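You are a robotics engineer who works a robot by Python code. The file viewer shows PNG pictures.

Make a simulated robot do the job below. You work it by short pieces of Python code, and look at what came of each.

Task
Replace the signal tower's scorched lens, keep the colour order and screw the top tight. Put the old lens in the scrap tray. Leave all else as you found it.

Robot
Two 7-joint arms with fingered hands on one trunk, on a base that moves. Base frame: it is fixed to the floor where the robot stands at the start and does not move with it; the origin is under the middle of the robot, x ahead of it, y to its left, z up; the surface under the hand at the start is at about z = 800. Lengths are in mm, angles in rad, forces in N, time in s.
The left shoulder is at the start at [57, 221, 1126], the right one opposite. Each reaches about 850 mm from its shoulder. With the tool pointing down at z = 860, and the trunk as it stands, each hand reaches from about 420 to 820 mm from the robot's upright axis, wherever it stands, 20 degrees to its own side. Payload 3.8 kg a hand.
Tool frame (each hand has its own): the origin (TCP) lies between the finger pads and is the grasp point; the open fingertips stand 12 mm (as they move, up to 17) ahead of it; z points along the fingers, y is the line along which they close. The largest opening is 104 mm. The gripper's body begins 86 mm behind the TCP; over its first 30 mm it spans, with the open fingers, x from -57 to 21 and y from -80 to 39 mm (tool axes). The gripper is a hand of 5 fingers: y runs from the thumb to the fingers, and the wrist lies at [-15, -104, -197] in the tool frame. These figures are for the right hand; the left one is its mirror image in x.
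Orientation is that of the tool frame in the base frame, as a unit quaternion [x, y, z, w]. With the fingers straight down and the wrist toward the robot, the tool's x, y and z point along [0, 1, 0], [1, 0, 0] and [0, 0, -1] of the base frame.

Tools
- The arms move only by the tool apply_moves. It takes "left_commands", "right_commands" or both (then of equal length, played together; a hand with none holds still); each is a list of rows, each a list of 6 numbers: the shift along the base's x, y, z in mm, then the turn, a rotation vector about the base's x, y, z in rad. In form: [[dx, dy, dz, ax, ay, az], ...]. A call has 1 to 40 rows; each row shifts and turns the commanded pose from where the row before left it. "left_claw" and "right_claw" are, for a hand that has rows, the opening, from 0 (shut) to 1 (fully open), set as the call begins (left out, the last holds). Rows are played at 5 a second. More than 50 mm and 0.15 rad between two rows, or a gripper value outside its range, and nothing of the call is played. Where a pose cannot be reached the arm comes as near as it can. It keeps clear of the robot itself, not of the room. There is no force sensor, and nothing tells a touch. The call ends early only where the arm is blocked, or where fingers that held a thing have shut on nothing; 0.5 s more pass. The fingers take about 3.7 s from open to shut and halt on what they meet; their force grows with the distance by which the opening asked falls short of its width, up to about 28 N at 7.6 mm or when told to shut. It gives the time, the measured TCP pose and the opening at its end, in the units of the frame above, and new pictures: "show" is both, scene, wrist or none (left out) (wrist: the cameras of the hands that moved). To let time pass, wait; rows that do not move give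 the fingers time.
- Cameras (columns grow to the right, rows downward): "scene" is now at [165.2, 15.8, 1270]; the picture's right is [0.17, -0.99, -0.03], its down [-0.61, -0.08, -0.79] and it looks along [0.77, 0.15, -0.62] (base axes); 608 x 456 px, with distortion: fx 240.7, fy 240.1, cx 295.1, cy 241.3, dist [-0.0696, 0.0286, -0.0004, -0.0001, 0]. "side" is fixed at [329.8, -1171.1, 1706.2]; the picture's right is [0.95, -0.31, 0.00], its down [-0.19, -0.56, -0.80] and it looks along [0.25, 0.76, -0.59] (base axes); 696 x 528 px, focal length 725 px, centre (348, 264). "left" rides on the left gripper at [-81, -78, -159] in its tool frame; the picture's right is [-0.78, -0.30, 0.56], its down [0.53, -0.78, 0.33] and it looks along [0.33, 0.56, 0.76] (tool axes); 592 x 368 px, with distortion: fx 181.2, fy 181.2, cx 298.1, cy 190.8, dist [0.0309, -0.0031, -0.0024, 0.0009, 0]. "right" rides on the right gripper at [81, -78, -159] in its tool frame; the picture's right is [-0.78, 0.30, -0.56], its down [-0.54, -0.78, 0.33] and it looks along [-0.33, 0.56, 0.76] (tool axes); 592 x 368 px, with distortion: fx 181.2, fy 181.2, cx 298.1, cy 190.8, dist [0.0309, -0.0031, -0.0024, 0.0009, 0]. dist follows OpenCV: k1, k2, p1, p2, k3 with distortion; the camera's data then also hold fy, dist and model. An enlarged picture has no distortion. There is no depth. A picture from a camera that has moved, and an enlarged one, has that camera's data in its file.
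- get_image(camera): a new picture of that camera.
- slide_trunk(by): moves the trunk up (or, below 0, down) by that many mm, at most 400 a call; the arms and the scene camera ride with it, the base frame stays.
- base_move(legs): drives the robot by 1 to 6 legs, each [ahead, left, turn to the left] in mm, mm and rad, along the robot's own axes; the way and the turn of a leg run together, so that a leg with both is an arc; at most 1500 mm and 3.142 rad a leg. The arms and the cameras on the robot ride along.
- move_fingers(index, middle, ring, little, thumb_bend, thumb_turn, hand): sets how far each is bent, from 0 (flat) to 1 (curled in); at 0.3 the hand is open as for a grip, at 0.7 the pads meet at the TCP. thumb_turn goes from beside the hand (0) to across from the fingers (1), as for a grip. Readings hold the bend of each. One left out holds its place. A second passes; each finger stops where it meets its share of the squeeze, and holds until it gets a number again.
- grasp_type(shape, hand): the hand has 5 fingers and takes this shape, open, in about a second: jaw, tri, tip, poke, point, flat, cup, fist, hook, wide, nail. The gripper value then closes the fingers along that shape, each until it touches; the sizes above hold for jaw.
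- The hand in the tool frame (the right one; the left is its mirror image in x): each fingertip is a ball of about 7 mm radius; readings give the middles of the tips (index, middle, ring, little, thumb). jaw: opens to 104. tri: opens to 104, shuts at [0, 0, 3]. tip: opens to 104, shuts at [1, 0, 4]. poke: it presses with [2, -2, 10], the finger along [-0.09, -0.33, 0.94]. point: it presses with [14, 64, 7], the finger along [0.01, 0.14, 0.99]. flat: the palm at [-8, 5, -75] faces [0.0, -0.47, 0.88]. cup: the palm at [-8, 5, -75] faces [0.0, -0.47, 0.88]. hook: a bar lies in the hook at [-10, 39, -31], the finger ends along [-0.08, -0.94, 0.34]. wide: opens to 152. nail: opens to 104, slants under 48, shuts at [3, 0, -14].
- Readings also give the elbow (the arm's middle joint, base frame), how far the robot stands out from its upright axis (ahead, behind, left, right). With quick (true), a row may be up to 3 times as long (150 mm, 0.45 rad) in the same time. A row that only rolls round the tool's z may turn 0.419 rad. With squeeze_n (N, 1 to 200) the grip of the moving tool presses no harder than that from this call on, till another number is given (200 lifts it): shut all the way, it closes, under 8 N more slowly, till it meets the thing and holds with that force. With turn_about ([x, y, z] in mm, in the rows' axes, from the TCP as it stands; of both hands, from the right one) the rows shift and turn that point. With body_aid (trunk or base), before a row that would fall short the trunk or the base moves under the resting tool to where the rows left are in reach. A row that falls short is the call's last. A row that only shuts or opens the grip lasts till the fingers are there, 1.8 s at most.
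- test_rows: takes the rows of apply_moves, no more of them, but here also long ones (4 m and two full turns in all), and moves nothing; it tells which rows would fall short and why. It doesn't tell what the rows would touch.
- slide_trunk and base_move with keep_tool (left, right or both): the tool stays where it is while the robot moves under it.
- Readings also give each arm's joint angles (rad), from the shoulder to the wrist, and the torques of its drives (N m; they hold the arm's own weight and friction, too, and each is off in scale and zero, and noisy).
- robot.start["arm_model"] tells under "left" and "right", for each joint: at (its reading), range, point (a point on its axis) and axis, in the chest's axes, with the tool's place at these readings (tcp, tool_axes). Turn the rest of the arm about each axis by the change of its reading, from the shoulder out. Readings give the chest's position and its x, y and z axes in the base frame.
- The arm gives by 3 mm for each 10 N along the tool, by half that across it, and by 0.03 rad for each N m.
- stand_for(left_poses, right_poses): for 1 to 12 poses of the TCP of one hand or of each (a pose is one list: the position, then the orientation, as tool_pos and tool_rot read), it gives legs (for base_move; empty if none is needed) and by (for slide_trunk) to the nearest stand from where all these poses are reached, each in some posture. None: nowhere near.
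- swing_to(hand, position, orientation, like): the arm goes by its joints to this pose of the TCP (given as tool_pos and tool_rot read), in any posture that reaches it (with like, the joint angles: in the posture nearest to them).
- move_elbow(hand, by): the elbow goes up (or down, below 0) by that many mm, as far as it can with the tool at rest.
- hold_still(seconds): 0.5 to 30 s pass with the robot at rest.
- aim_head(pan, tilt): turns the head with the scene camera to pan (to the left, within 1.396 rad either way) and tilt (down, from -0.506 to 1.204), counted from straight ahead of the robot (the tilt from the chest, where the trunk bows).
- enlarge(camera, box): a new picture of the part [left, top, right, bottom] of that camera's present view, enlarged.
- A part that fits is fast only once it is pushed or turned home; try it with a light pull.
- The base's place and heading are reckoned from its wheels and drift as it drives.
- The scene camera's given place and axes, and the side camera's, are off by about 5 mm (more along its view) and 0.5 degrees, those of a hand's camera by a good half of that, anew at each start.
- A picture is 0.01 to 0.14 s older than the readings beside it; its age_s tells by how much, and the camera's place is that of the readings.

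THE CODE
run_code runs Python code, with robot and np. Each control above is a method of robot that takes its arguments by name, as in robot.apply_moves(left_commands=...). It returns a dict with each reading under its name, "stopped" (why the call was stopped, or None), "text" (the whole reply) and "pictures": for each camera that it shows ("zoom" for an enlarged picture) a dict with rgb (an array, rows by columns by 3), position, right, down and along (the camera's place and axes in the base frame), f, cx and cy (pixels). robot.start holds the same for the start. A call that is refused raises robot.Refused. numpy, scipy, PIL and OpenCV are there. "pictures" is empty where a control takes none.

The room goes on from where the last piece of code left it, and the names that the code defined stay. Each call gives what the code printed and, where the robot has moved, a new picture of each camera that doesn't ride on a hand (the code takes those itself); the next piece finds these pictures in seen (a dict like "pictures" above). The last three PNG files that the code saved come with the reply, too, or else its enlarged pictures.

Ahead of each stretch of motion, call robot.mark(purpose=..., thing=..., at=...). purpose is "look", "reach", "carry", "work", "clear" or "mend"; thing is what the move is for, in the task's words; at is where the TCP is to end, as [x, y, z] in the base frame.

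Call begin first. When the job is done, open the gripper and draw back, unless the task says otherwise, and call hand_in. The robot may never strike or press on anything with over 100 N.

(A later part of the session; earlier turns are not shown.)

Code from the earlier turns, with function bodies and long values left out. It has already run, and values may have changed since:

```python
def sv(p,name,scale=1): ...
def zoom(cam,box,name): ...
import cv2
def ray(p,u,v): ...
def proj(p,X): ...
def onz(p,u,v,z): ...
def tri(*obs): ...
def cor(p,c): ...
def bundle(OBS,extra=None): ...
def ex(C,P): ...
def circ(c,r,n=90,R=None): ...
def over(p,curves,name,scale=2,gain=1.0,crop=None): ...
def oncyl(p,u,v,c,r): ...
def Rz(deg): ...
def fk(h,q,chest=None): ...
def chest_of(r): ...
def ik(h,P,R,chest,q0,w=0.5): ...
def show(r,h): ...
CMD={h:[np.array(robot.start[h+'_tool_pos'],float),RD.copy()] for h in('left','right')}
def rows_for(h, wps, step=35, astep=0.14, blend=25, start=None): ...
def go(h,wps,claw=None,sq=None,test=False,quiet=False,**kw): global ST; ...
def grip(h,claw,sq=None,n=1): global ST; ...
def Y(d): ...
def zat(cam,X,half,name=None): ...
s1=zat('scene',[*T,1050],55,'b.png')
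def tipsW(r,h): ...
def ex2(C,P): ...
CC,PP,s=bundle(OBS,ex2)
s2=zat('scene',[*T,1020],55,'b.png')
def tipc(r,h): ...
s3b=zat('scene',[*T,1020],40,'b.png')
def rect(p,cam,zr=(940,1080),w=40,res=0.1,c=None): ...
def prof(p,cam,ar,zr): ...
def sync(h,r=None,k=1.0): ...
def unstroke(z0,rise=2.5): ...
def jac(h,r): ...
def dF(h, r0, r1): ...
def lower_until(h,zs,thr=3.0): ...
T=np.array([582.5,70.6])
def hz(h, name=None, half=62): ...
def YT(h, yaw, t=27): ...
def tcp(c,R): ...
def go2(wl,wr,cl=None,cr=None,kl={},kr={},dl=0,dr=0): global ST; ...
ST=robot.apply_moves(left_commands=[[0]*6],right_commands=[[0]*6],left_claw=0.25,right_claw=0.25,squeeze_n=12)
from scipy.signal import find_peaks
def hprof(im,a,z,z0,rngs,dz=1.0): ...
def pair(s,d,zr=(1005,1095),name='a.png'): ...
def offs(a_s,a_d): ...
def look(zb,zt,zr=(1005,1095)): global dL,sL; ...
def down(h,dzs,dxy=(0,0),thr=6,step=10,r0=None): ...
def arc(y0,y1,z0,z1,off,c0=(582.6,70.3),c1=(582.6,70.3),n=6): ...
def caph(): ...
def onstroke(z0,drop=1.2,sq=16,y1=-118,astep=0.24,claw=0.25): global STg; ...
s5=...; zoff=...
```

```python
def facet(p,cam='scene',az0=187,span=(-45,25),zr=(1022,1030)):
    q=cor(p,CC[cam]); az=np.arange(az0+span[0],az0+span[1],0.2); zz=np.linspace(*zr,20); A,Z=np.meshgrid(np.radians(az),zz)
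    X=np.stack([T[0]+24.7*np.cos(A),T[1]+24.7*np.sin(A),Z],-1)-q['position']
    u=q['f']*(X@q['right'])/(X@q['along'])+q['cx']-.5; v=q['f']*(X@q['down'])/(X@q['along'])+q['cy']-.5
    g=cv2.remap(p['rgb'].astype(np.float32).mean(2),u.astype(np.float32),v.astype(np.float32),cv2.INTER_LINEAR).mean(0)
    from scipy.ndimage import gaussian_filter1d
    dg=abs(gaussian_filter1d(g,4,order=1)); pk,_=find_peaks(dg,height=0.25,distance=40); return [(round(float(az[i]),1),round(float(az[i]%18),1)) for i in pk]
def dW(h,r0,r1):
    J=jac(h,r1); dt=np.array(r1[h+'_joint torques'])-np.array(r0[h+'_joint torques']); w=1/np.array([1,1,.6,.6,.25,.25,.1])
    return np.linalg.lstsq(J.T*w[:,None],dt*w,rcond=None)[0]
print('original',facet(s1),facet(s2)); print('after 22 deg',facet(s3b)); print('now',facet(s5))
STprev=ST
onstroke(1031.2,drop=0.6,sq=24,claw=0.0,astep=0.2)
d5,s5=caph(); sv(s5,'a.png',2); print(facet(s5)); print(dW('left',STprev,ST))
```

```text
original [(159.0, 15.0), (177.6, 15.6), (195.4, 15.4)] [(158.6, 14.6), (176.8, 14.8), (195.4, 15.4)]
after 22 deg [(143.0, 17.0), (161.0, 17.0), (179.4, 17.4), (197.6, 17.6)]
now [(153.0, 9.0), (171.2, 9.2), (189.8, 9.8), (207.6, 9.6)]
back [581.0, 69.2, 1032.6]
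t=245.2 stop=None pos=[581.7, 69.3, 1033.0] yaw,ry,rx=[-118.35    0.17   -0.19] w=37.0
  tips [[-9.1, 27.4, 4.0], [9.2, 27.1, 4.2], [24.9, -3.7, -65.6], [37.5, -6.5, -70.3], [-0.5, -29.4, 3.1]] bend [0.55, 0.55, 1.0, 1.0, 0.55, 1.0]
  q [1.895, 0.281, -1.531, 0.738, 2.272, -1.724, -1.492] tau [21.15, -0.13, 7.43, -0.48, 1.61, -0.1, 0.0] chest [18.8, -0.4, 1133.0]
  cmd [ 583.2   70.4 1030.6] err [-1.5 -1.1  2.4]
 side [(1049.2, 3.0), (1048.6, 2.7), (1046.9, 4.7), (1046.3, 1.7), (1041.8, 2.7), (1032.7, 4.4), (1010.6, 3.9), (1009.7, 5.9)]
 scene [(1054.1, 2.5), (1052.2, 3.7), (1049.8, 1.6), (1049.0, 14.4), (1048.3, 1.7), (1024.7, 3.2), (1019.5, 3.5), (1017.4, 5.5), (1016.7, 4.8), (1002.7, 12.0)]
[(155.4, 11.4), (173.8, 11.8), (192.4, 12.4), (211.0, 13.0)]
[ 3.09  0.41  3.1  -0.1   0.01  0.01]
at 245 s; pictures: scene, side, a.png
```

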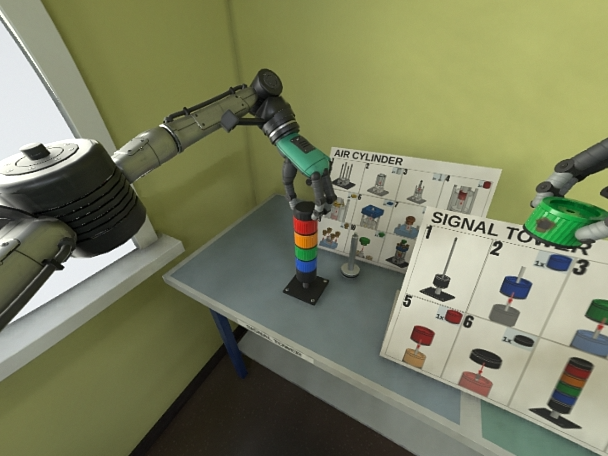

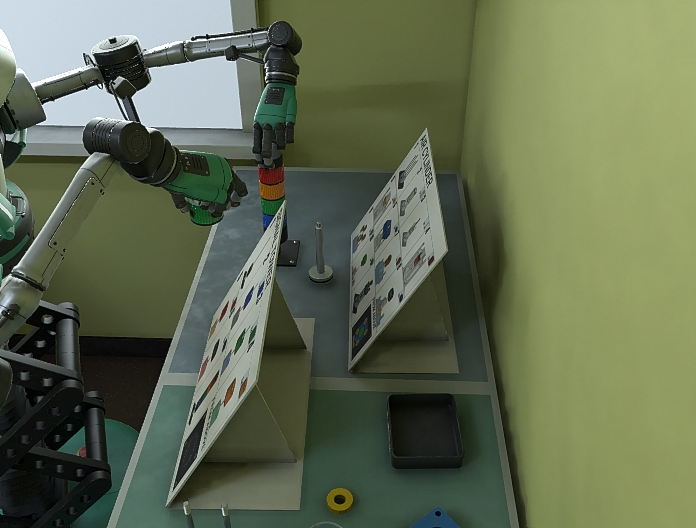

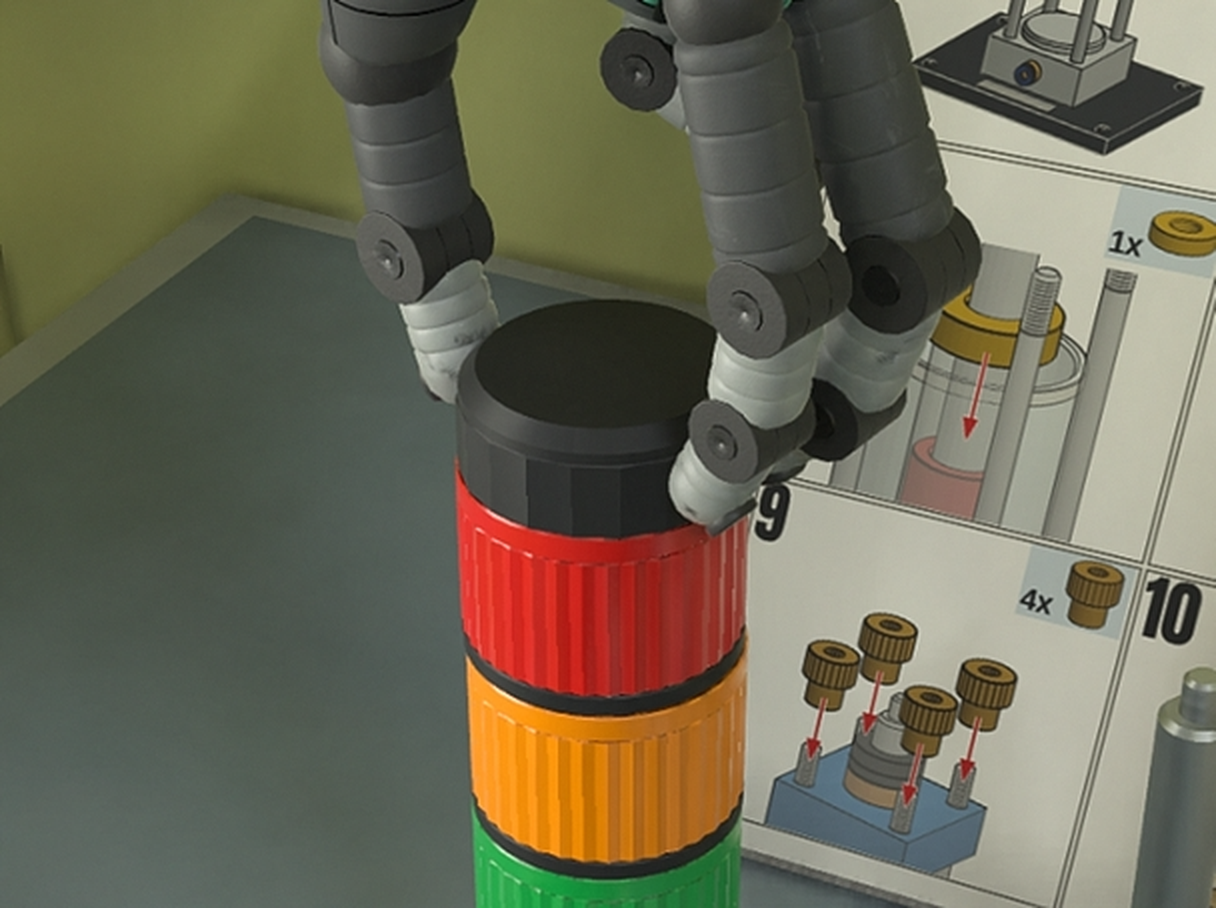

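```python
robot.apply_moves(left_commands=[[0]*6],left_claw=0.62)
go('left',[([583.8,71.0,1029.8],Y(-35))],astep=0.3)
grip('left',0.0,sq=200); STg=ST
d5,s5=caph(); print(facet(s5,span=(-20,45)))
go('left',[(CMD['left'][0],Y(-60))],astep=0.1)
d5,s5=caph(); sv(s5,'a.png',2); print(facet(s5,span=(-35,45))); print(dW('left',STg,ST))
```

```text
t=248.4 stop=None pos=[582.2, 71.2, 1032.2] yaw,ry,rx=[-35.23  -0.11  -0.2 ] w=66.1
  tips [[-9.0, 39.9, 5.0], [9.0, 39.8, 3.9], [24.5, -7.1, -55.7], [35.9, -8.2, -62.1], [0.2, -39.5, 3.7]] bend [0.45, 0.45, 0.95, 0.96, 0.44, 0.99]
  q [2.213, 0.681, -1.895, 1.646, 1.723, -0.915, 0.36] tau [16.29, -1.0, 8.65, -3.38, -0.02, 0.75, -0.05] chest [17.4, -0.8, 1132.6]
  cmd [ 583.8   71.  1029.8] err [-1.6  0.2  2.4]
t=250.1 stop=None pos=[583.3, 69.7, 1032.6] yaw,ry,rx=[-35.33  -0.11  -0.2 ] w=36.9
  tips [[-10.3, 27.0, 4.4], [9.0, 25.8, 3.8], [25.1, -6.7, -59.0], [36.1, -7.1, -65.8], [-0.8, -28.9, 3.5]] bend [0.54, 0.55, 0.98, 0.99, 0.55, 1.0]
  q [2.211, 0.679, -1.894, 1.641, 1.726, -0.918, 0.353] tau [16.32, -1.38, 8.52, -2.45, 0.29, 0.7, 0.05] chest [19.3, -0.5, 1133.3]
 side [(1042.1, 2.9), (1032.6, 9.3), (1031.9, 3.5), (1031.1, 2.6), (1030.7, 2.2), (1030.0, 6.9), (1029.3, 6.2), (1027.2, 13.7), (1026.2, 2.5), (1025.3, 2.5), (1024.1, 1.8), (1012.9, 8.2), (1012.0, 5.6), (1010.1, 11.0), (1009.4, 6.2)]
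 scene [(1054.6, 2.1), (1052.3, 2.9), (1049.0, 11.0), (1024.7, 4.5), (1019.4, 2.9), (1017.4, 3.7), (1016.7, 3.7), (1002.6, 18.6), (1001.9, 9.1)]
[(174.4, 12.4), (192.4, 12.4)]
t=251.5 stop=None pos=[582.8, 69.9, 1032.6] yaw,ry,rx=[-60.2   -0.22   0.06] w=35.9
  tips [[-9.2, 27.1, 3.7], [10.3, 25.5, 3.9], [25.0, -4.3, -66.9], [36.6, -4.5, -70.4], [-0.8, -29.2, 2.6]] bend [0.55, 0.56, 1.0, 1.0, 0.55, 1.0]
  q [2.059, 0.67, -1.733, 1.471, 2.004, -1.014, -0.311] tau [15.85, -1.62, 8.49, -1.21, 0.79, 0.34, -0.01] chest [19.2, -0.7, 1133.5]
  cmd [ 583.8   71.  1029.8] err [-1.  -1.1  2.8]
 side [(1038.2, 6.9), (1036.1, 2.8), (1033.0, 4.4), (1032.4, 1.7), (1028.4, 2.3), (1024.1, 1.9), (1023.5, 15.5), (1022.8, 1.5), (1016.4, 5.7), (1013.2, 2.3), (1012.2, 4.7), (1011.4, 5.0), (1010.2, 2.3), (1009.5, 8.7), (1008.7, 2.0)]
 scene [(1054.5, 1.8), (1052.4, 2.8), (1049.0, 10.9), (1024.5, 4.9), (1019.4, 3.7), (1017.2, 4.7), (1016.5, 4.9), (1002.3, 12.8)]
[(169.2, 7.2), (187.6, 7.6)]
[-4.4   0.8  -0.71 -0.36 -0.36 -0.07]
at 252 s; pictures: scene, side, a.png
```

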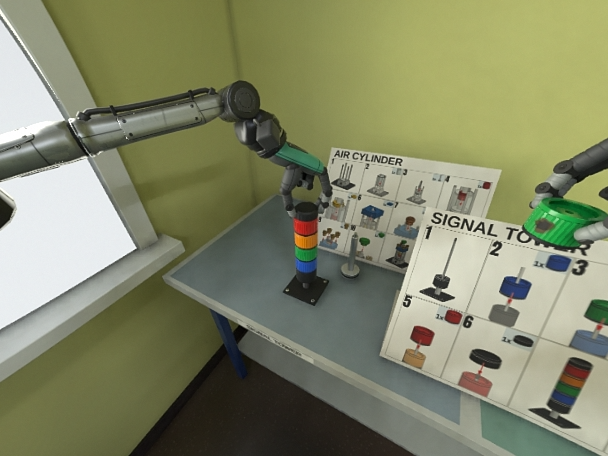

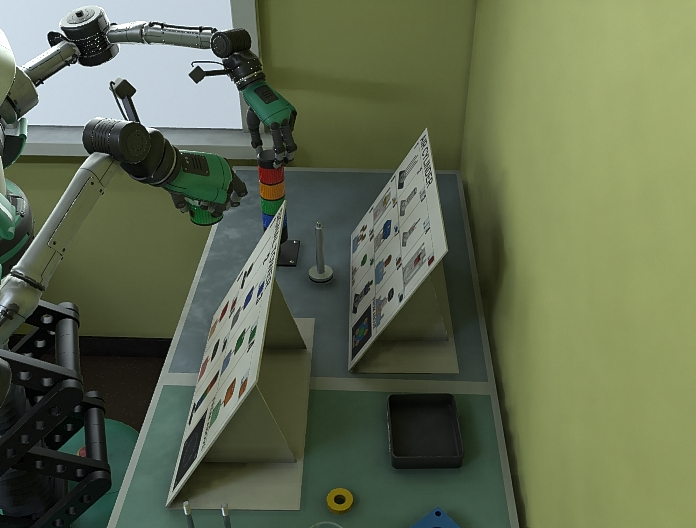

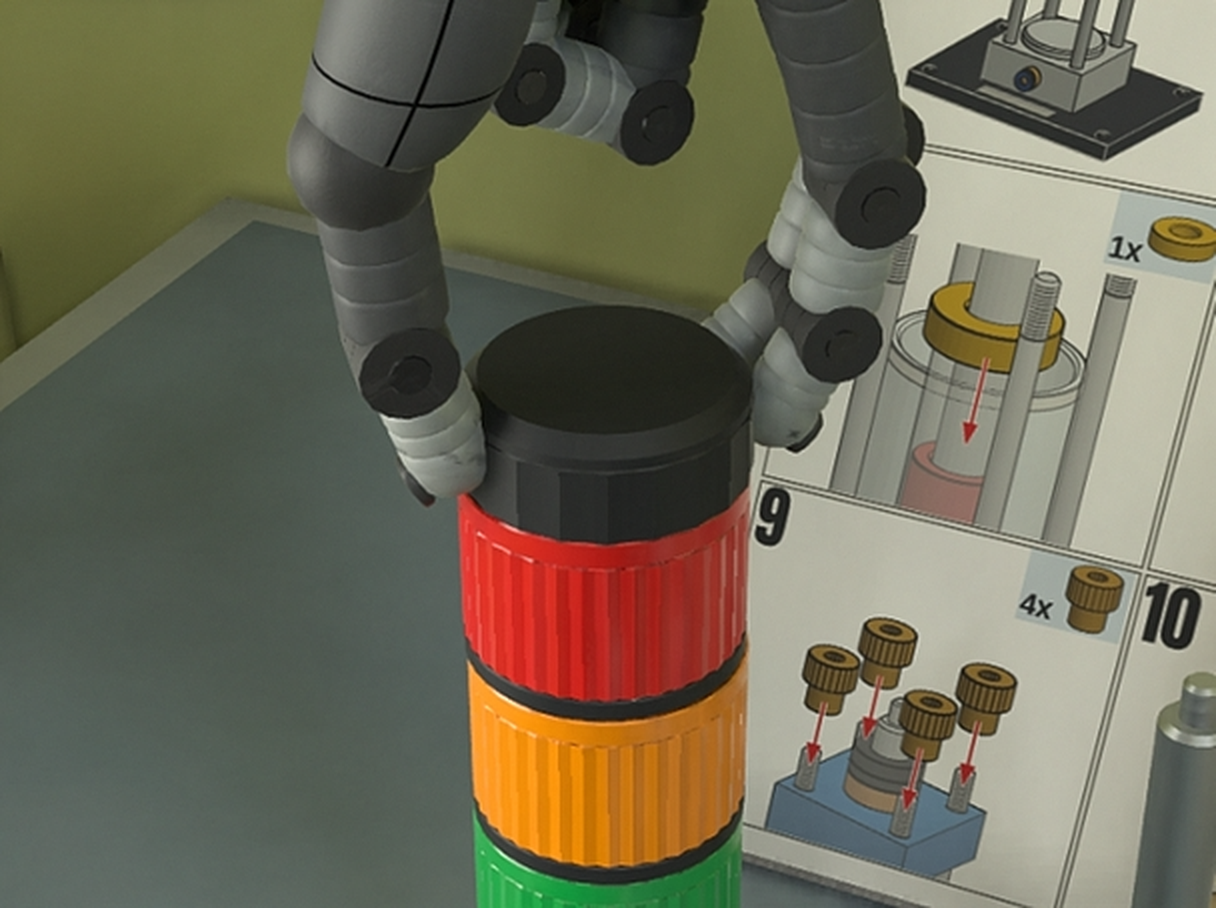

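```python
def phase(p):
    f=facet(p,span=(-28,25)); a=np.exp(2j*np.pi*np.array([x[0] for x in f])/18).mean(); return (np.angle(a)*18/2/np.pi)%18,f
ph,_=phase(s5); yaw=-60; r0=ST
while yaw>-105:
    yaw-=12; go('left',[(CMD['left'][0],Y(yaw))],astep=0.11)
    s5=zat('scene',[*T,1020],50); p2,f=phase(s5); d=(ph-p2+3)%18-3; ph=p2; W=dW('left',r0,ST)
    print('yaw',yaw,'cap turned',round(d,1),f,W)
    if d<7 or abs(W[5])>0.7: break
sv(s5,'a.png',2)
```

```text
t=252.3 stop=None pos=[583.1, 70.0, 1032.6] yaw,ry,rx=[-72.28  -0.11   0.02] w=35.2
  tips [[-10.7, 26.4, 4.0], [9.7, 26.2, 5.0], [25.0, -4.3, -66.9], [36.6, -4.5, -70.4], [-1.5, -28.8, 3.0]] bend [0.55, 0.56, 1.0, 1.0, 0.55, 1.0]
  q [1.99, 0.632, -1.651, 1.36, 2.1, -1.127, -0.59] tau [17.34, -0.38, 8.72, -1.36, 0.77, 0.17, -0.05] chest [18.4, 0.4, 1132.6]
  cmd [ 583.8   71.  1029.8] err [-0.7 -1.   2.8]
yaw -72 cap turned 11.9 [(175.4, 13.4), (193.6, 13.6)] [-3.17  2.92  1.49 -0.26 -0.51  0.21]
t=253.1 stop=None pos=[583.0, 69.8, 1032.6] yaw,ry,rx=[-84.04  -0.23  -0.1 ] w=35.2
  tips [[-10.7, 26.4, 4.0], [9.7, 26.2, 5.0], [25.0, -4.3, -66.9], [36.6, -4.5, -70.4], [-1.5, -28.8, 3.0]] bend [0.55, 0.56, 1.0, 1.0, 0.55, 1.0]
  q [1.96, 0.572, -1.618, 1.236, 2.196, -1.251, -0.846] tau [17.67, 0.04, 8.18, -0.66, 1.12, -0.32, -0.01] chest [19.1, -0.4, 1132.1]
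  cmd [ 583.8   71.  1029.8] err [-0.8 -1.2  2.8]
yaw -84 cap turned 11.6 [(163.6, 1.6), (182.0, 2.0), (200.2, 2.2)] [-8.12  4.66  0.88 -0.61 -1.02  0.46]
t=253.9 stop=None pos=[582.9, 69.4, 1032.5] yaw,ry,rx=[-95.96   0.01  -0.11] w=35.3
  tips [[-10.7, 26.4, 4.0], [9.7, 26.2, 5.0], [25.0, -4.3, -66.9], [36.6, -4.5, -70.4], [-0.7, -30.0, 3.2]] bend [0.55, 0.56, 1.0, 1.0, 0.55, 1.0]
  q [1.918, 0.485, -1.564, 1.077, 2.239, -1.41, -1.077] tau [18.19, -0.34, 7.98, -0.27, 1.22, -0.07, -0.08] chest [17.9, -0.2, 1131.3]
  cmd [ 583.8   71.  1029.8] err [-0.9 -1.6  2.7]
yaw -96 cap turned 11.5 [(170.2, 8.2), (188.6, 8.6)] [-10.76   3.85   0.14  -0.74  -1.72   0.82]
at 254 s; pictures: scene, side, a.png
```

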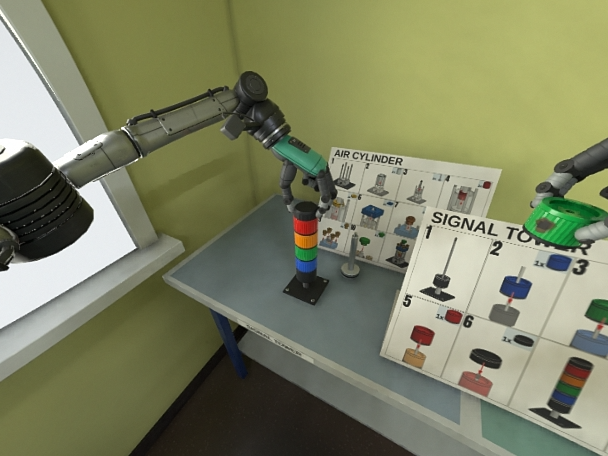

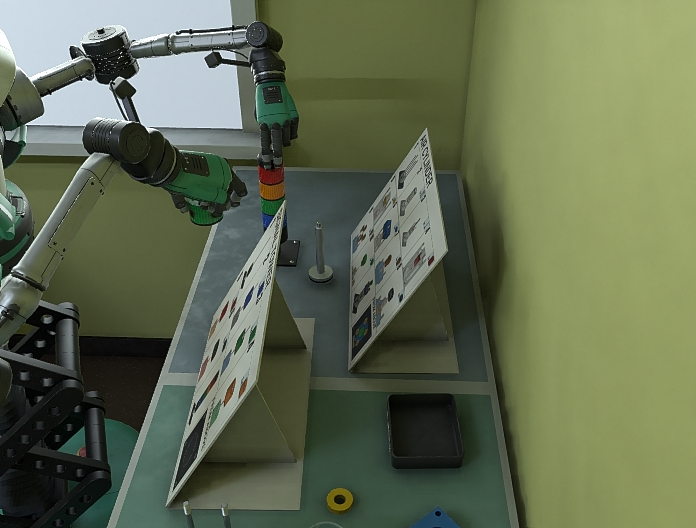

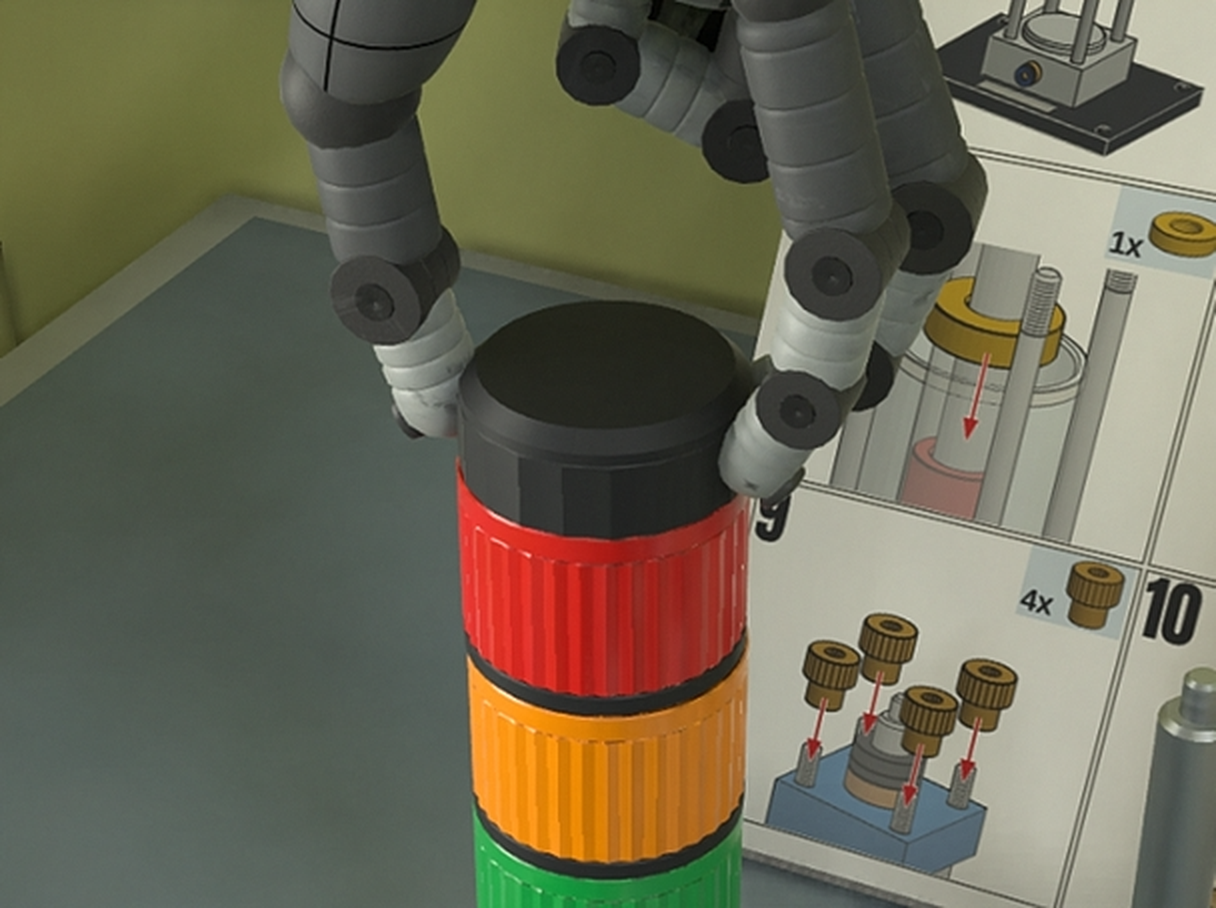

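```python
def tighten(ymin,stepd=12):
    global yaw,ph,s5
    while yaw-stepd>=ymin:
        yaw-=stepd; go('left',[(CMD['left'][0],Y(yaw))],astep=0.11)
        s5=zat('scene',[*T,1020],50); p2,f=phase(s5); d=(ph-p2+3)%18-3; ph=p2
        print('yaw',yaw,'cap turned',round(d,1),f, prof(s5,'scene',(-1,1),(1015,1030)))
        if d<7 or abs(ST['left_joint torques'][6])>0.55: break
    sv(s5,'a.png',2)
tighten(-120)
```

```text
t=254.6 stop=None pos=[582.8, 69.4, 1032.5] yaw,ry,rx=[-108.06    0.05   -0.34] w=35.3
  tips [[-10.7, 26.4, 4.0], [9.7, 26.2, 5.0], [25.0, -4.3, -66.9], [36.6, -4.5, -70.4], [-1.9, -29.5, 2.4]] bend [0.55, 0.56, 1.0, 1.0, 0.55, 1.0]
  q [1.894, 0.384, -1.525, 0.906, 2.257, -1.58, -1.299] tau [19.08, 0.52, 7.12, -0.58, 0.99, -0.44, -0.13] chest [18.5, -0.8, 1132.2]
  cmd [ 583.8   71.  1029.8] err [-1.  -1.6  2.7]
yaw -108 cap turned 11.3 [(177.0, 15.0), (195.2, 15.2)] [(1024.4, 4.0), (1019.3, 4.2), (1017.2, 2.7), (1016.5, 2.8)]
t=255.3 stop=None pos=[582.7, 69.4, 1032.5] yaw,ry,rx=[-119.91    0.09   -0.33] w=35.3
  tips [[-10.7, 26.4, 4.0], [9.7, 26.2, 5.0], [25.0, -4.3, -66.9], [36.6, -4.5, -70.4], [-1.9, -29.5, 2.4]] bend [0.54, 0.55, 1.0, 1.0, 0.55, 1.0]
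  q [1.885, 0.255, -1.504, 0.693, 2.246, -1.759, -1.524] tau [19.88, 0.88, 5.99, -0.68, 0.71, -0.66, -0.18] chest [18.4, -0.8, 1132.2]
  cmd [ 583.8   71.  1029.8] err [-1.1 -1.6  2.7]
yaw -120 cap turned 11.7 [(165.4, 3.4), (183.6, 3.6), (201.6, 3.6), (210.8, 12.8)] [(1024.3, 3.9), (1019.2, 4.1), (1017.1, 3.1), (1016.4, 4.2)]
at 255 s; pictures: scene, side, a.png
```

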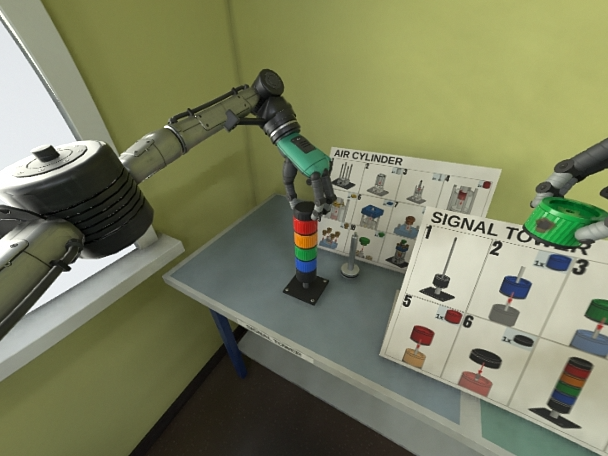

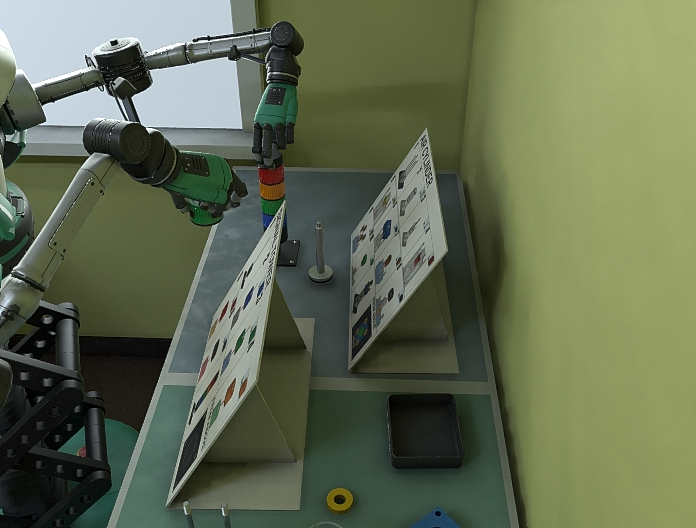

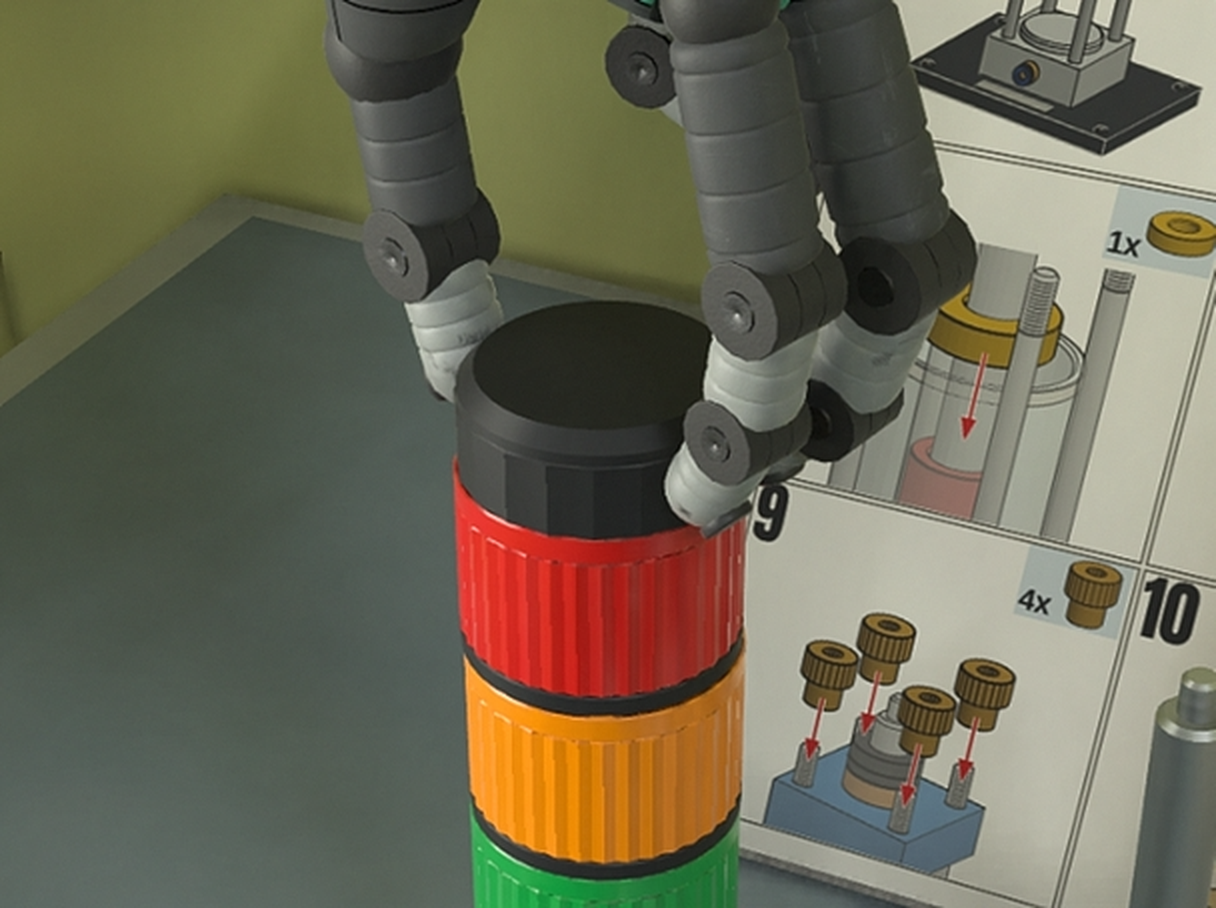

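```python
robot.apply_moves(left_commands=[[0]*6],left_claw=0.62)
go('left',[([583.6,71.2,1029.2],Y(-35))],astep=0.3)
grip('left',0.0,sq=200); STg=ST; yaw=-35
s5=zat('scene',[*T,1020],50); f=facet(s5,span=(-15,30)); print(f)
tighten(-120)
```

```text
t=258.4 stop=None pos=[580.4, 70.9, 1032.0] yaw,ry,rx=[-35.59   0.1    0.2 ] w=65.3
  tips [[-9.5, 40.3, 4.2], [9.1, 40.7, 4.1], [24.8, -7.1, -55.8], [36.6, -7.6, -62.4], [-0.1, -39.7, 2.6]] bend [0.45, 0.45, 0.95, 0.96, 0.45, 0.99]
  q [2.22, 0.677, -1.904, 1.639, 1.733, -0.915, 0.347] tau [16.23, -1.29, 8.41, -3.18, -0.01, 0.72, 0.0] chest [17.7, -0.1, 1132.6]
  cmd [ 583.6   71.2 1029.2] err [-3.2 -0.3  2.8]
t=260.1 stop=None pos=[582.7, 71.2, 1031.2] yaw,ry,rx=[-35.64   0.16   0.31] w=38.6
  tips [[-8.9, 26.8, 4.0], [9.1, 27.6, 2.6], [25.6, -6.4, -59.9], [35.9, -8.3, -66.1], [0.1, -28.8, 3.6]] bend [0.55, 0.55, 0.98, 0.99, 0.55, 1.0]
  q [2.218, 0.675, -1.904, 1.639, 1.735, -0.916, 0.346] tau [16.39, -0.32, 8.54, -3.44, -0.13, 0.93, -0.01] chest [17.9, 0.4, 1132.6]
[(183.6, 3.6), (201.8, 3.8)]
t=260.9 stop=None pos=[583.3, 72.3, 1031.3] yaw,ry,rx=[-46.82   0.26   0.02] w=36.4
  tips [[-8.5, 29.1, 3.9], [10.0, 26.0, 2.8], [25.0, -5.6, -63.8], [37.2, -5.9, -68.4], [-7.8, -28.4, 3.1]] bend [0.54, 0.56, 1.0, 1.0, 0.55, 0.97]
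  q [2.14, 0.686, -1.82, 1.567, 1.859, -0.944, 0.035] tau [16.67, -2.35, 10.04, -1.79, 0.63, 1.44, -0.09] chest [18.2, 1.3, 1130.9]
  cmd [ 583.6   71.2 1029.2] err [-0.3  1.1  2.1]
yaw -47 cap turned 1.3 [(162.2, 0.2), (183.0, 3.0), (201.0, 3.0)] [(1024.4, 4.4), (1019.3, 4.0), (1017.3, 4.1), (1016.5, 4.7)]
at 261 s; pictures: scene, side, a.png
```

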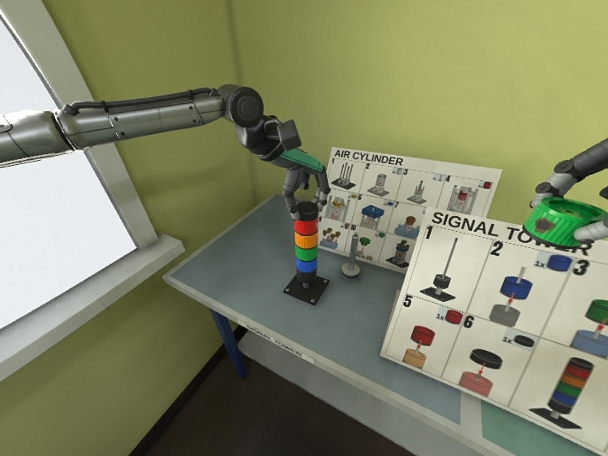

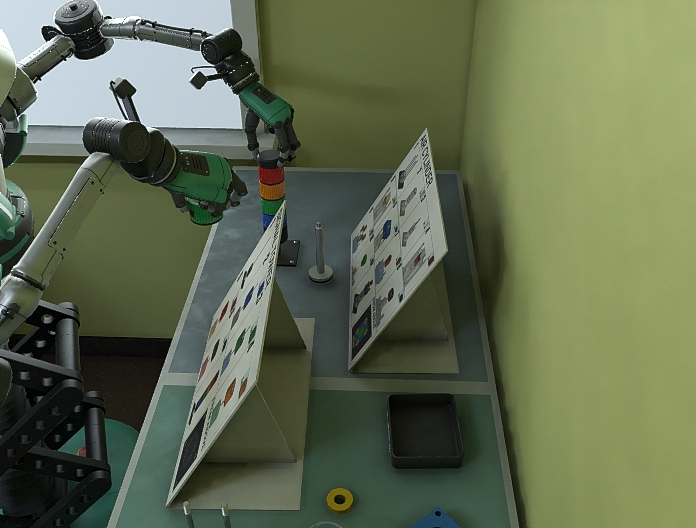

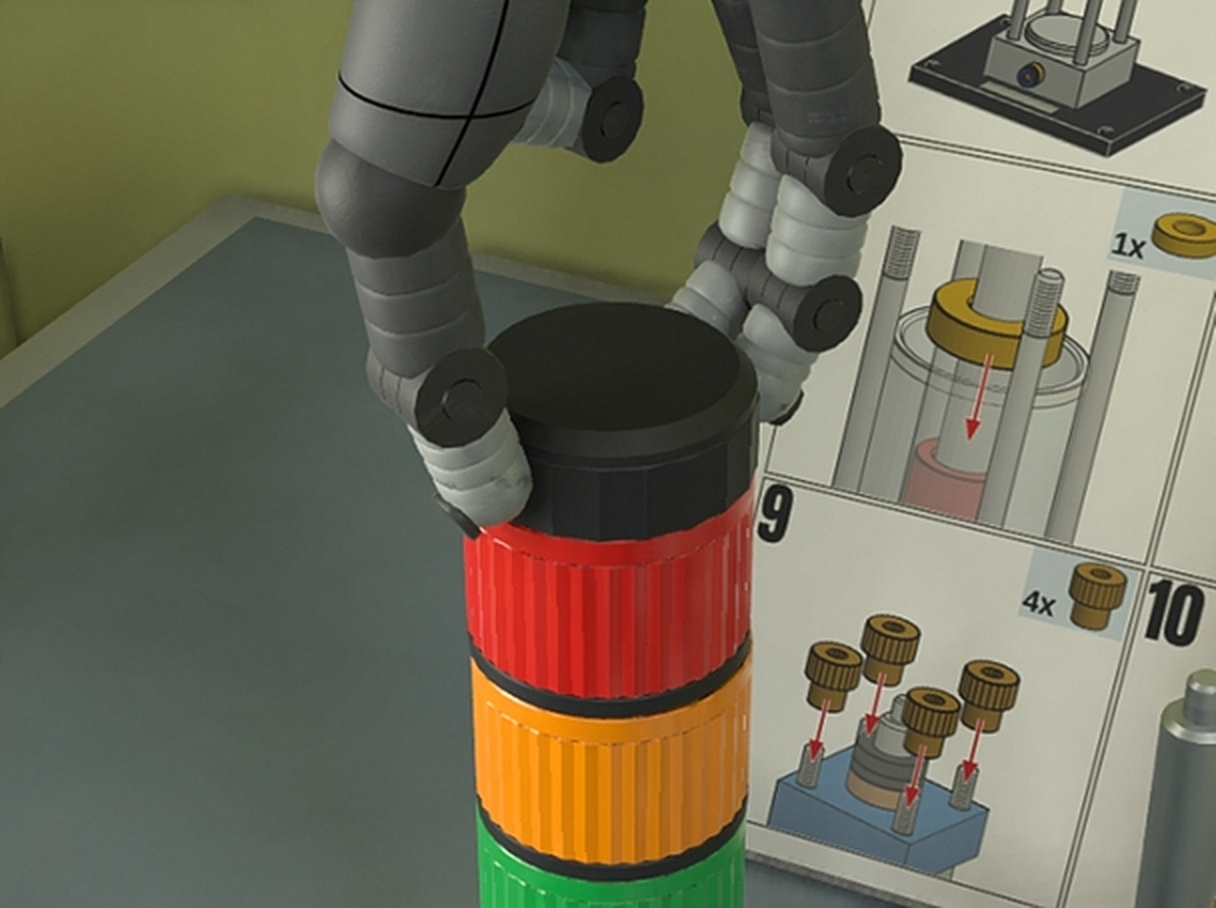

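```python
print(dW('left',STg,ST)); r1=ST
tighten(-57,10); print(dW('left',r1,ST))
```

```text
[-2.04 -3.59  0.96 -0.09 -0.11 -0.29]
t=262.2 stop=None pos=[583.2, 72.4, 1030.5] yaw,ry,rx=[-56.76   0.03   0.11] w=35.9
  tips [[-8.5, 29.1, 3.9], [9.1, 27.2, 3.8], [24.5, -5.1, -65.8], [37.1, -5.8, -70.2], [-2.4, -28.5, 2.9]] bend [0.54, 0.55, 1.0, 1.0, 0.55, 0.99]
  q [2.094, 0.677, -1.773, 1.499, 1.983, -0.986, -0.229] tau [17.57, -0.72, 8.99, -1.62, 0.42, 0.8, -0.28] chest [18.1, 0.8, 1130.5]
  cmd [ 583.6   71.2 1029.2] err [-0.4  1.2  1.3]
yaw -57 cap turned 12.7 [(169.4, 7.4), (187.4, 7.4)] [(1024.5, 5.3), (1019.3, 3.5), (1017.2, 3.9), (1016.5, 4.1)]
[-4.99  4.89 -0.4  -0.34 -0.74  0.13]
at 262 s; pictures: scene, side, a.png
```

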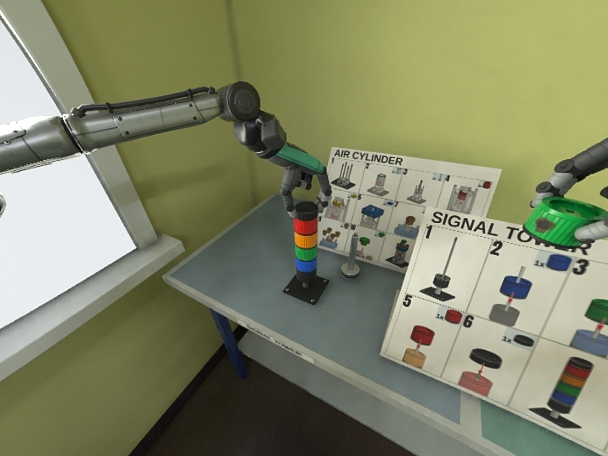

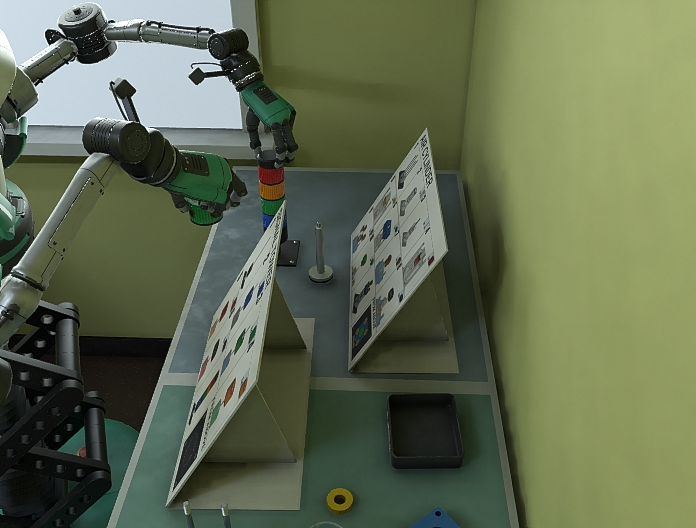

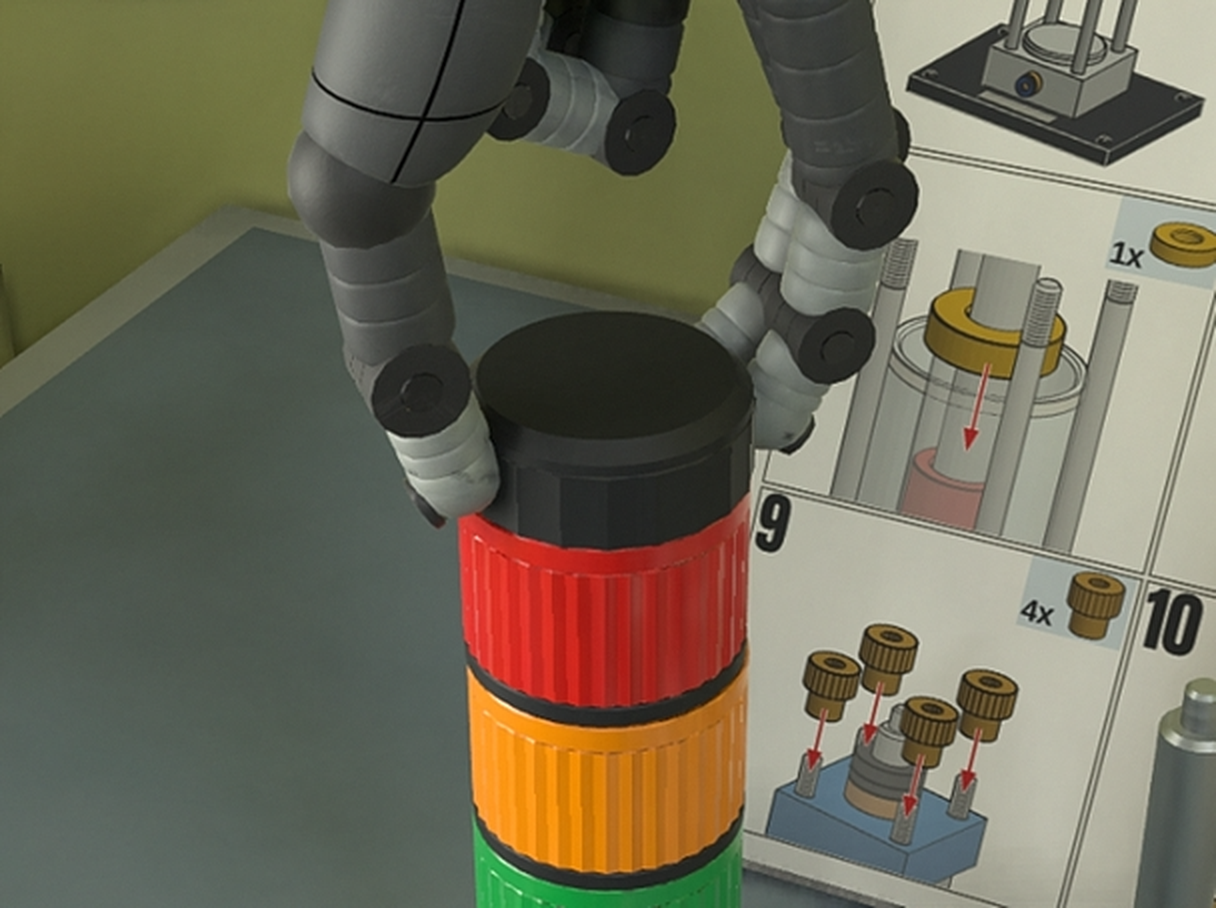

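```python
tighten(-107,10)
```

```text
t=263.0 stop=None pos=[582.8, 71.9, 1030.5] yaw,ry,rx=[-66.68   0.14   0.09] w=35.5
  tips [[-9.1, 27.1, 4.8], [9.1, 27.2, 3.8], [24.5, -5.1, -65.8], [37.1, -5.8, -70.2], [-1.1, -28.9, 3.7]] bend [0.54, 0.55, 1.0, 1.0, 0.55, 1.0]
  q [2.032, 0.654, -1.702, 1.417, 2.066, -1.068, -0.463] tau [17.62, -1.28, 9.45, -1.54, 0.72, 0.55, -0.41] chest [19.1, 0.1, 1131.9]
  cmd [ 583.6   71.2 1029.2] err [-0.8  0.7  1.3]
yaw -67 cap turned 11.1 [(176.4, 14.4), (194.2, 14.2)] [(1024.5, 4.6), (1019.3, 3.6), (1017.2, 5.2), (1016.6, 5.7)]
t=264.1 stop=None pos=[582.3, 71.0, 1031.4] yaw,ry,rx=[-76.33   0.13   0.1 ] w=35.3
  tips [[-9.1, 27.1, 4.8], [9.1, 27.2, 3.8], [24.5, -5.1, -65.8], [37.1, -5.8, -70.2], [-1.1, -28.9, 3.7]] bend [0.54, 0.55, 1.0, 1.0, 0.55, 1.0]
  q [1.979, 0.613, -1.639, 1.318, 2.136, -1.171, -0.679] tau [20.09, -0.39, 9.87, -0.8, 0.96, 0.81, -0.48] chest [19.1, 0.3, 1131.9]
  cmd [ 583.6   71.2 1029.2] err [-1.3 -0.2  2.2]
yaw -77 cap turned 8.8 [(167.2, 5.2), (185.8, 5.8)] [(1024.5, 4.4), (1019.3, 4.0), (1017.1, 4.5), (1016.4, 5.0)]
t=264.9 stop=None pos=[582.5, 71.1, 1031.5] yaw,ry,rx=[-86.1    0.     0.11] w=35.3
  tips [[-9.1, 27.1, 4.8], [9.1, 27.2, 3.8], [24.5, -5.1, -65.8], [37.1, -5.8, -70.2], [-2.2, -29.1, 3.6]] bend [0.54, 0.55, 1.0, 1.0, 0.55, 1.0]
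  q [1.953, 0.557, -1.618, 1.206, 2.211, -1.276, -0.888] tau [20.43, -0.72, 9.8, -0.73, 1.02, 0.59, -0.62] chest [18.1, -0.9, 1133.5]
  cmd [ 583.6   71.2 1029.2] err [-1.1 -0.1  2.3]
yaw -87 cap turned 8.0 [(159.8, 15.8), (177.2, 15.2), (195.6, 15.6)] [(1024.2, 4.4), (1019.1, 4.7), (1017.1, 1.6), (1016.4, 1.6)]
at 265 s; pictures: scene, side, a.png
```

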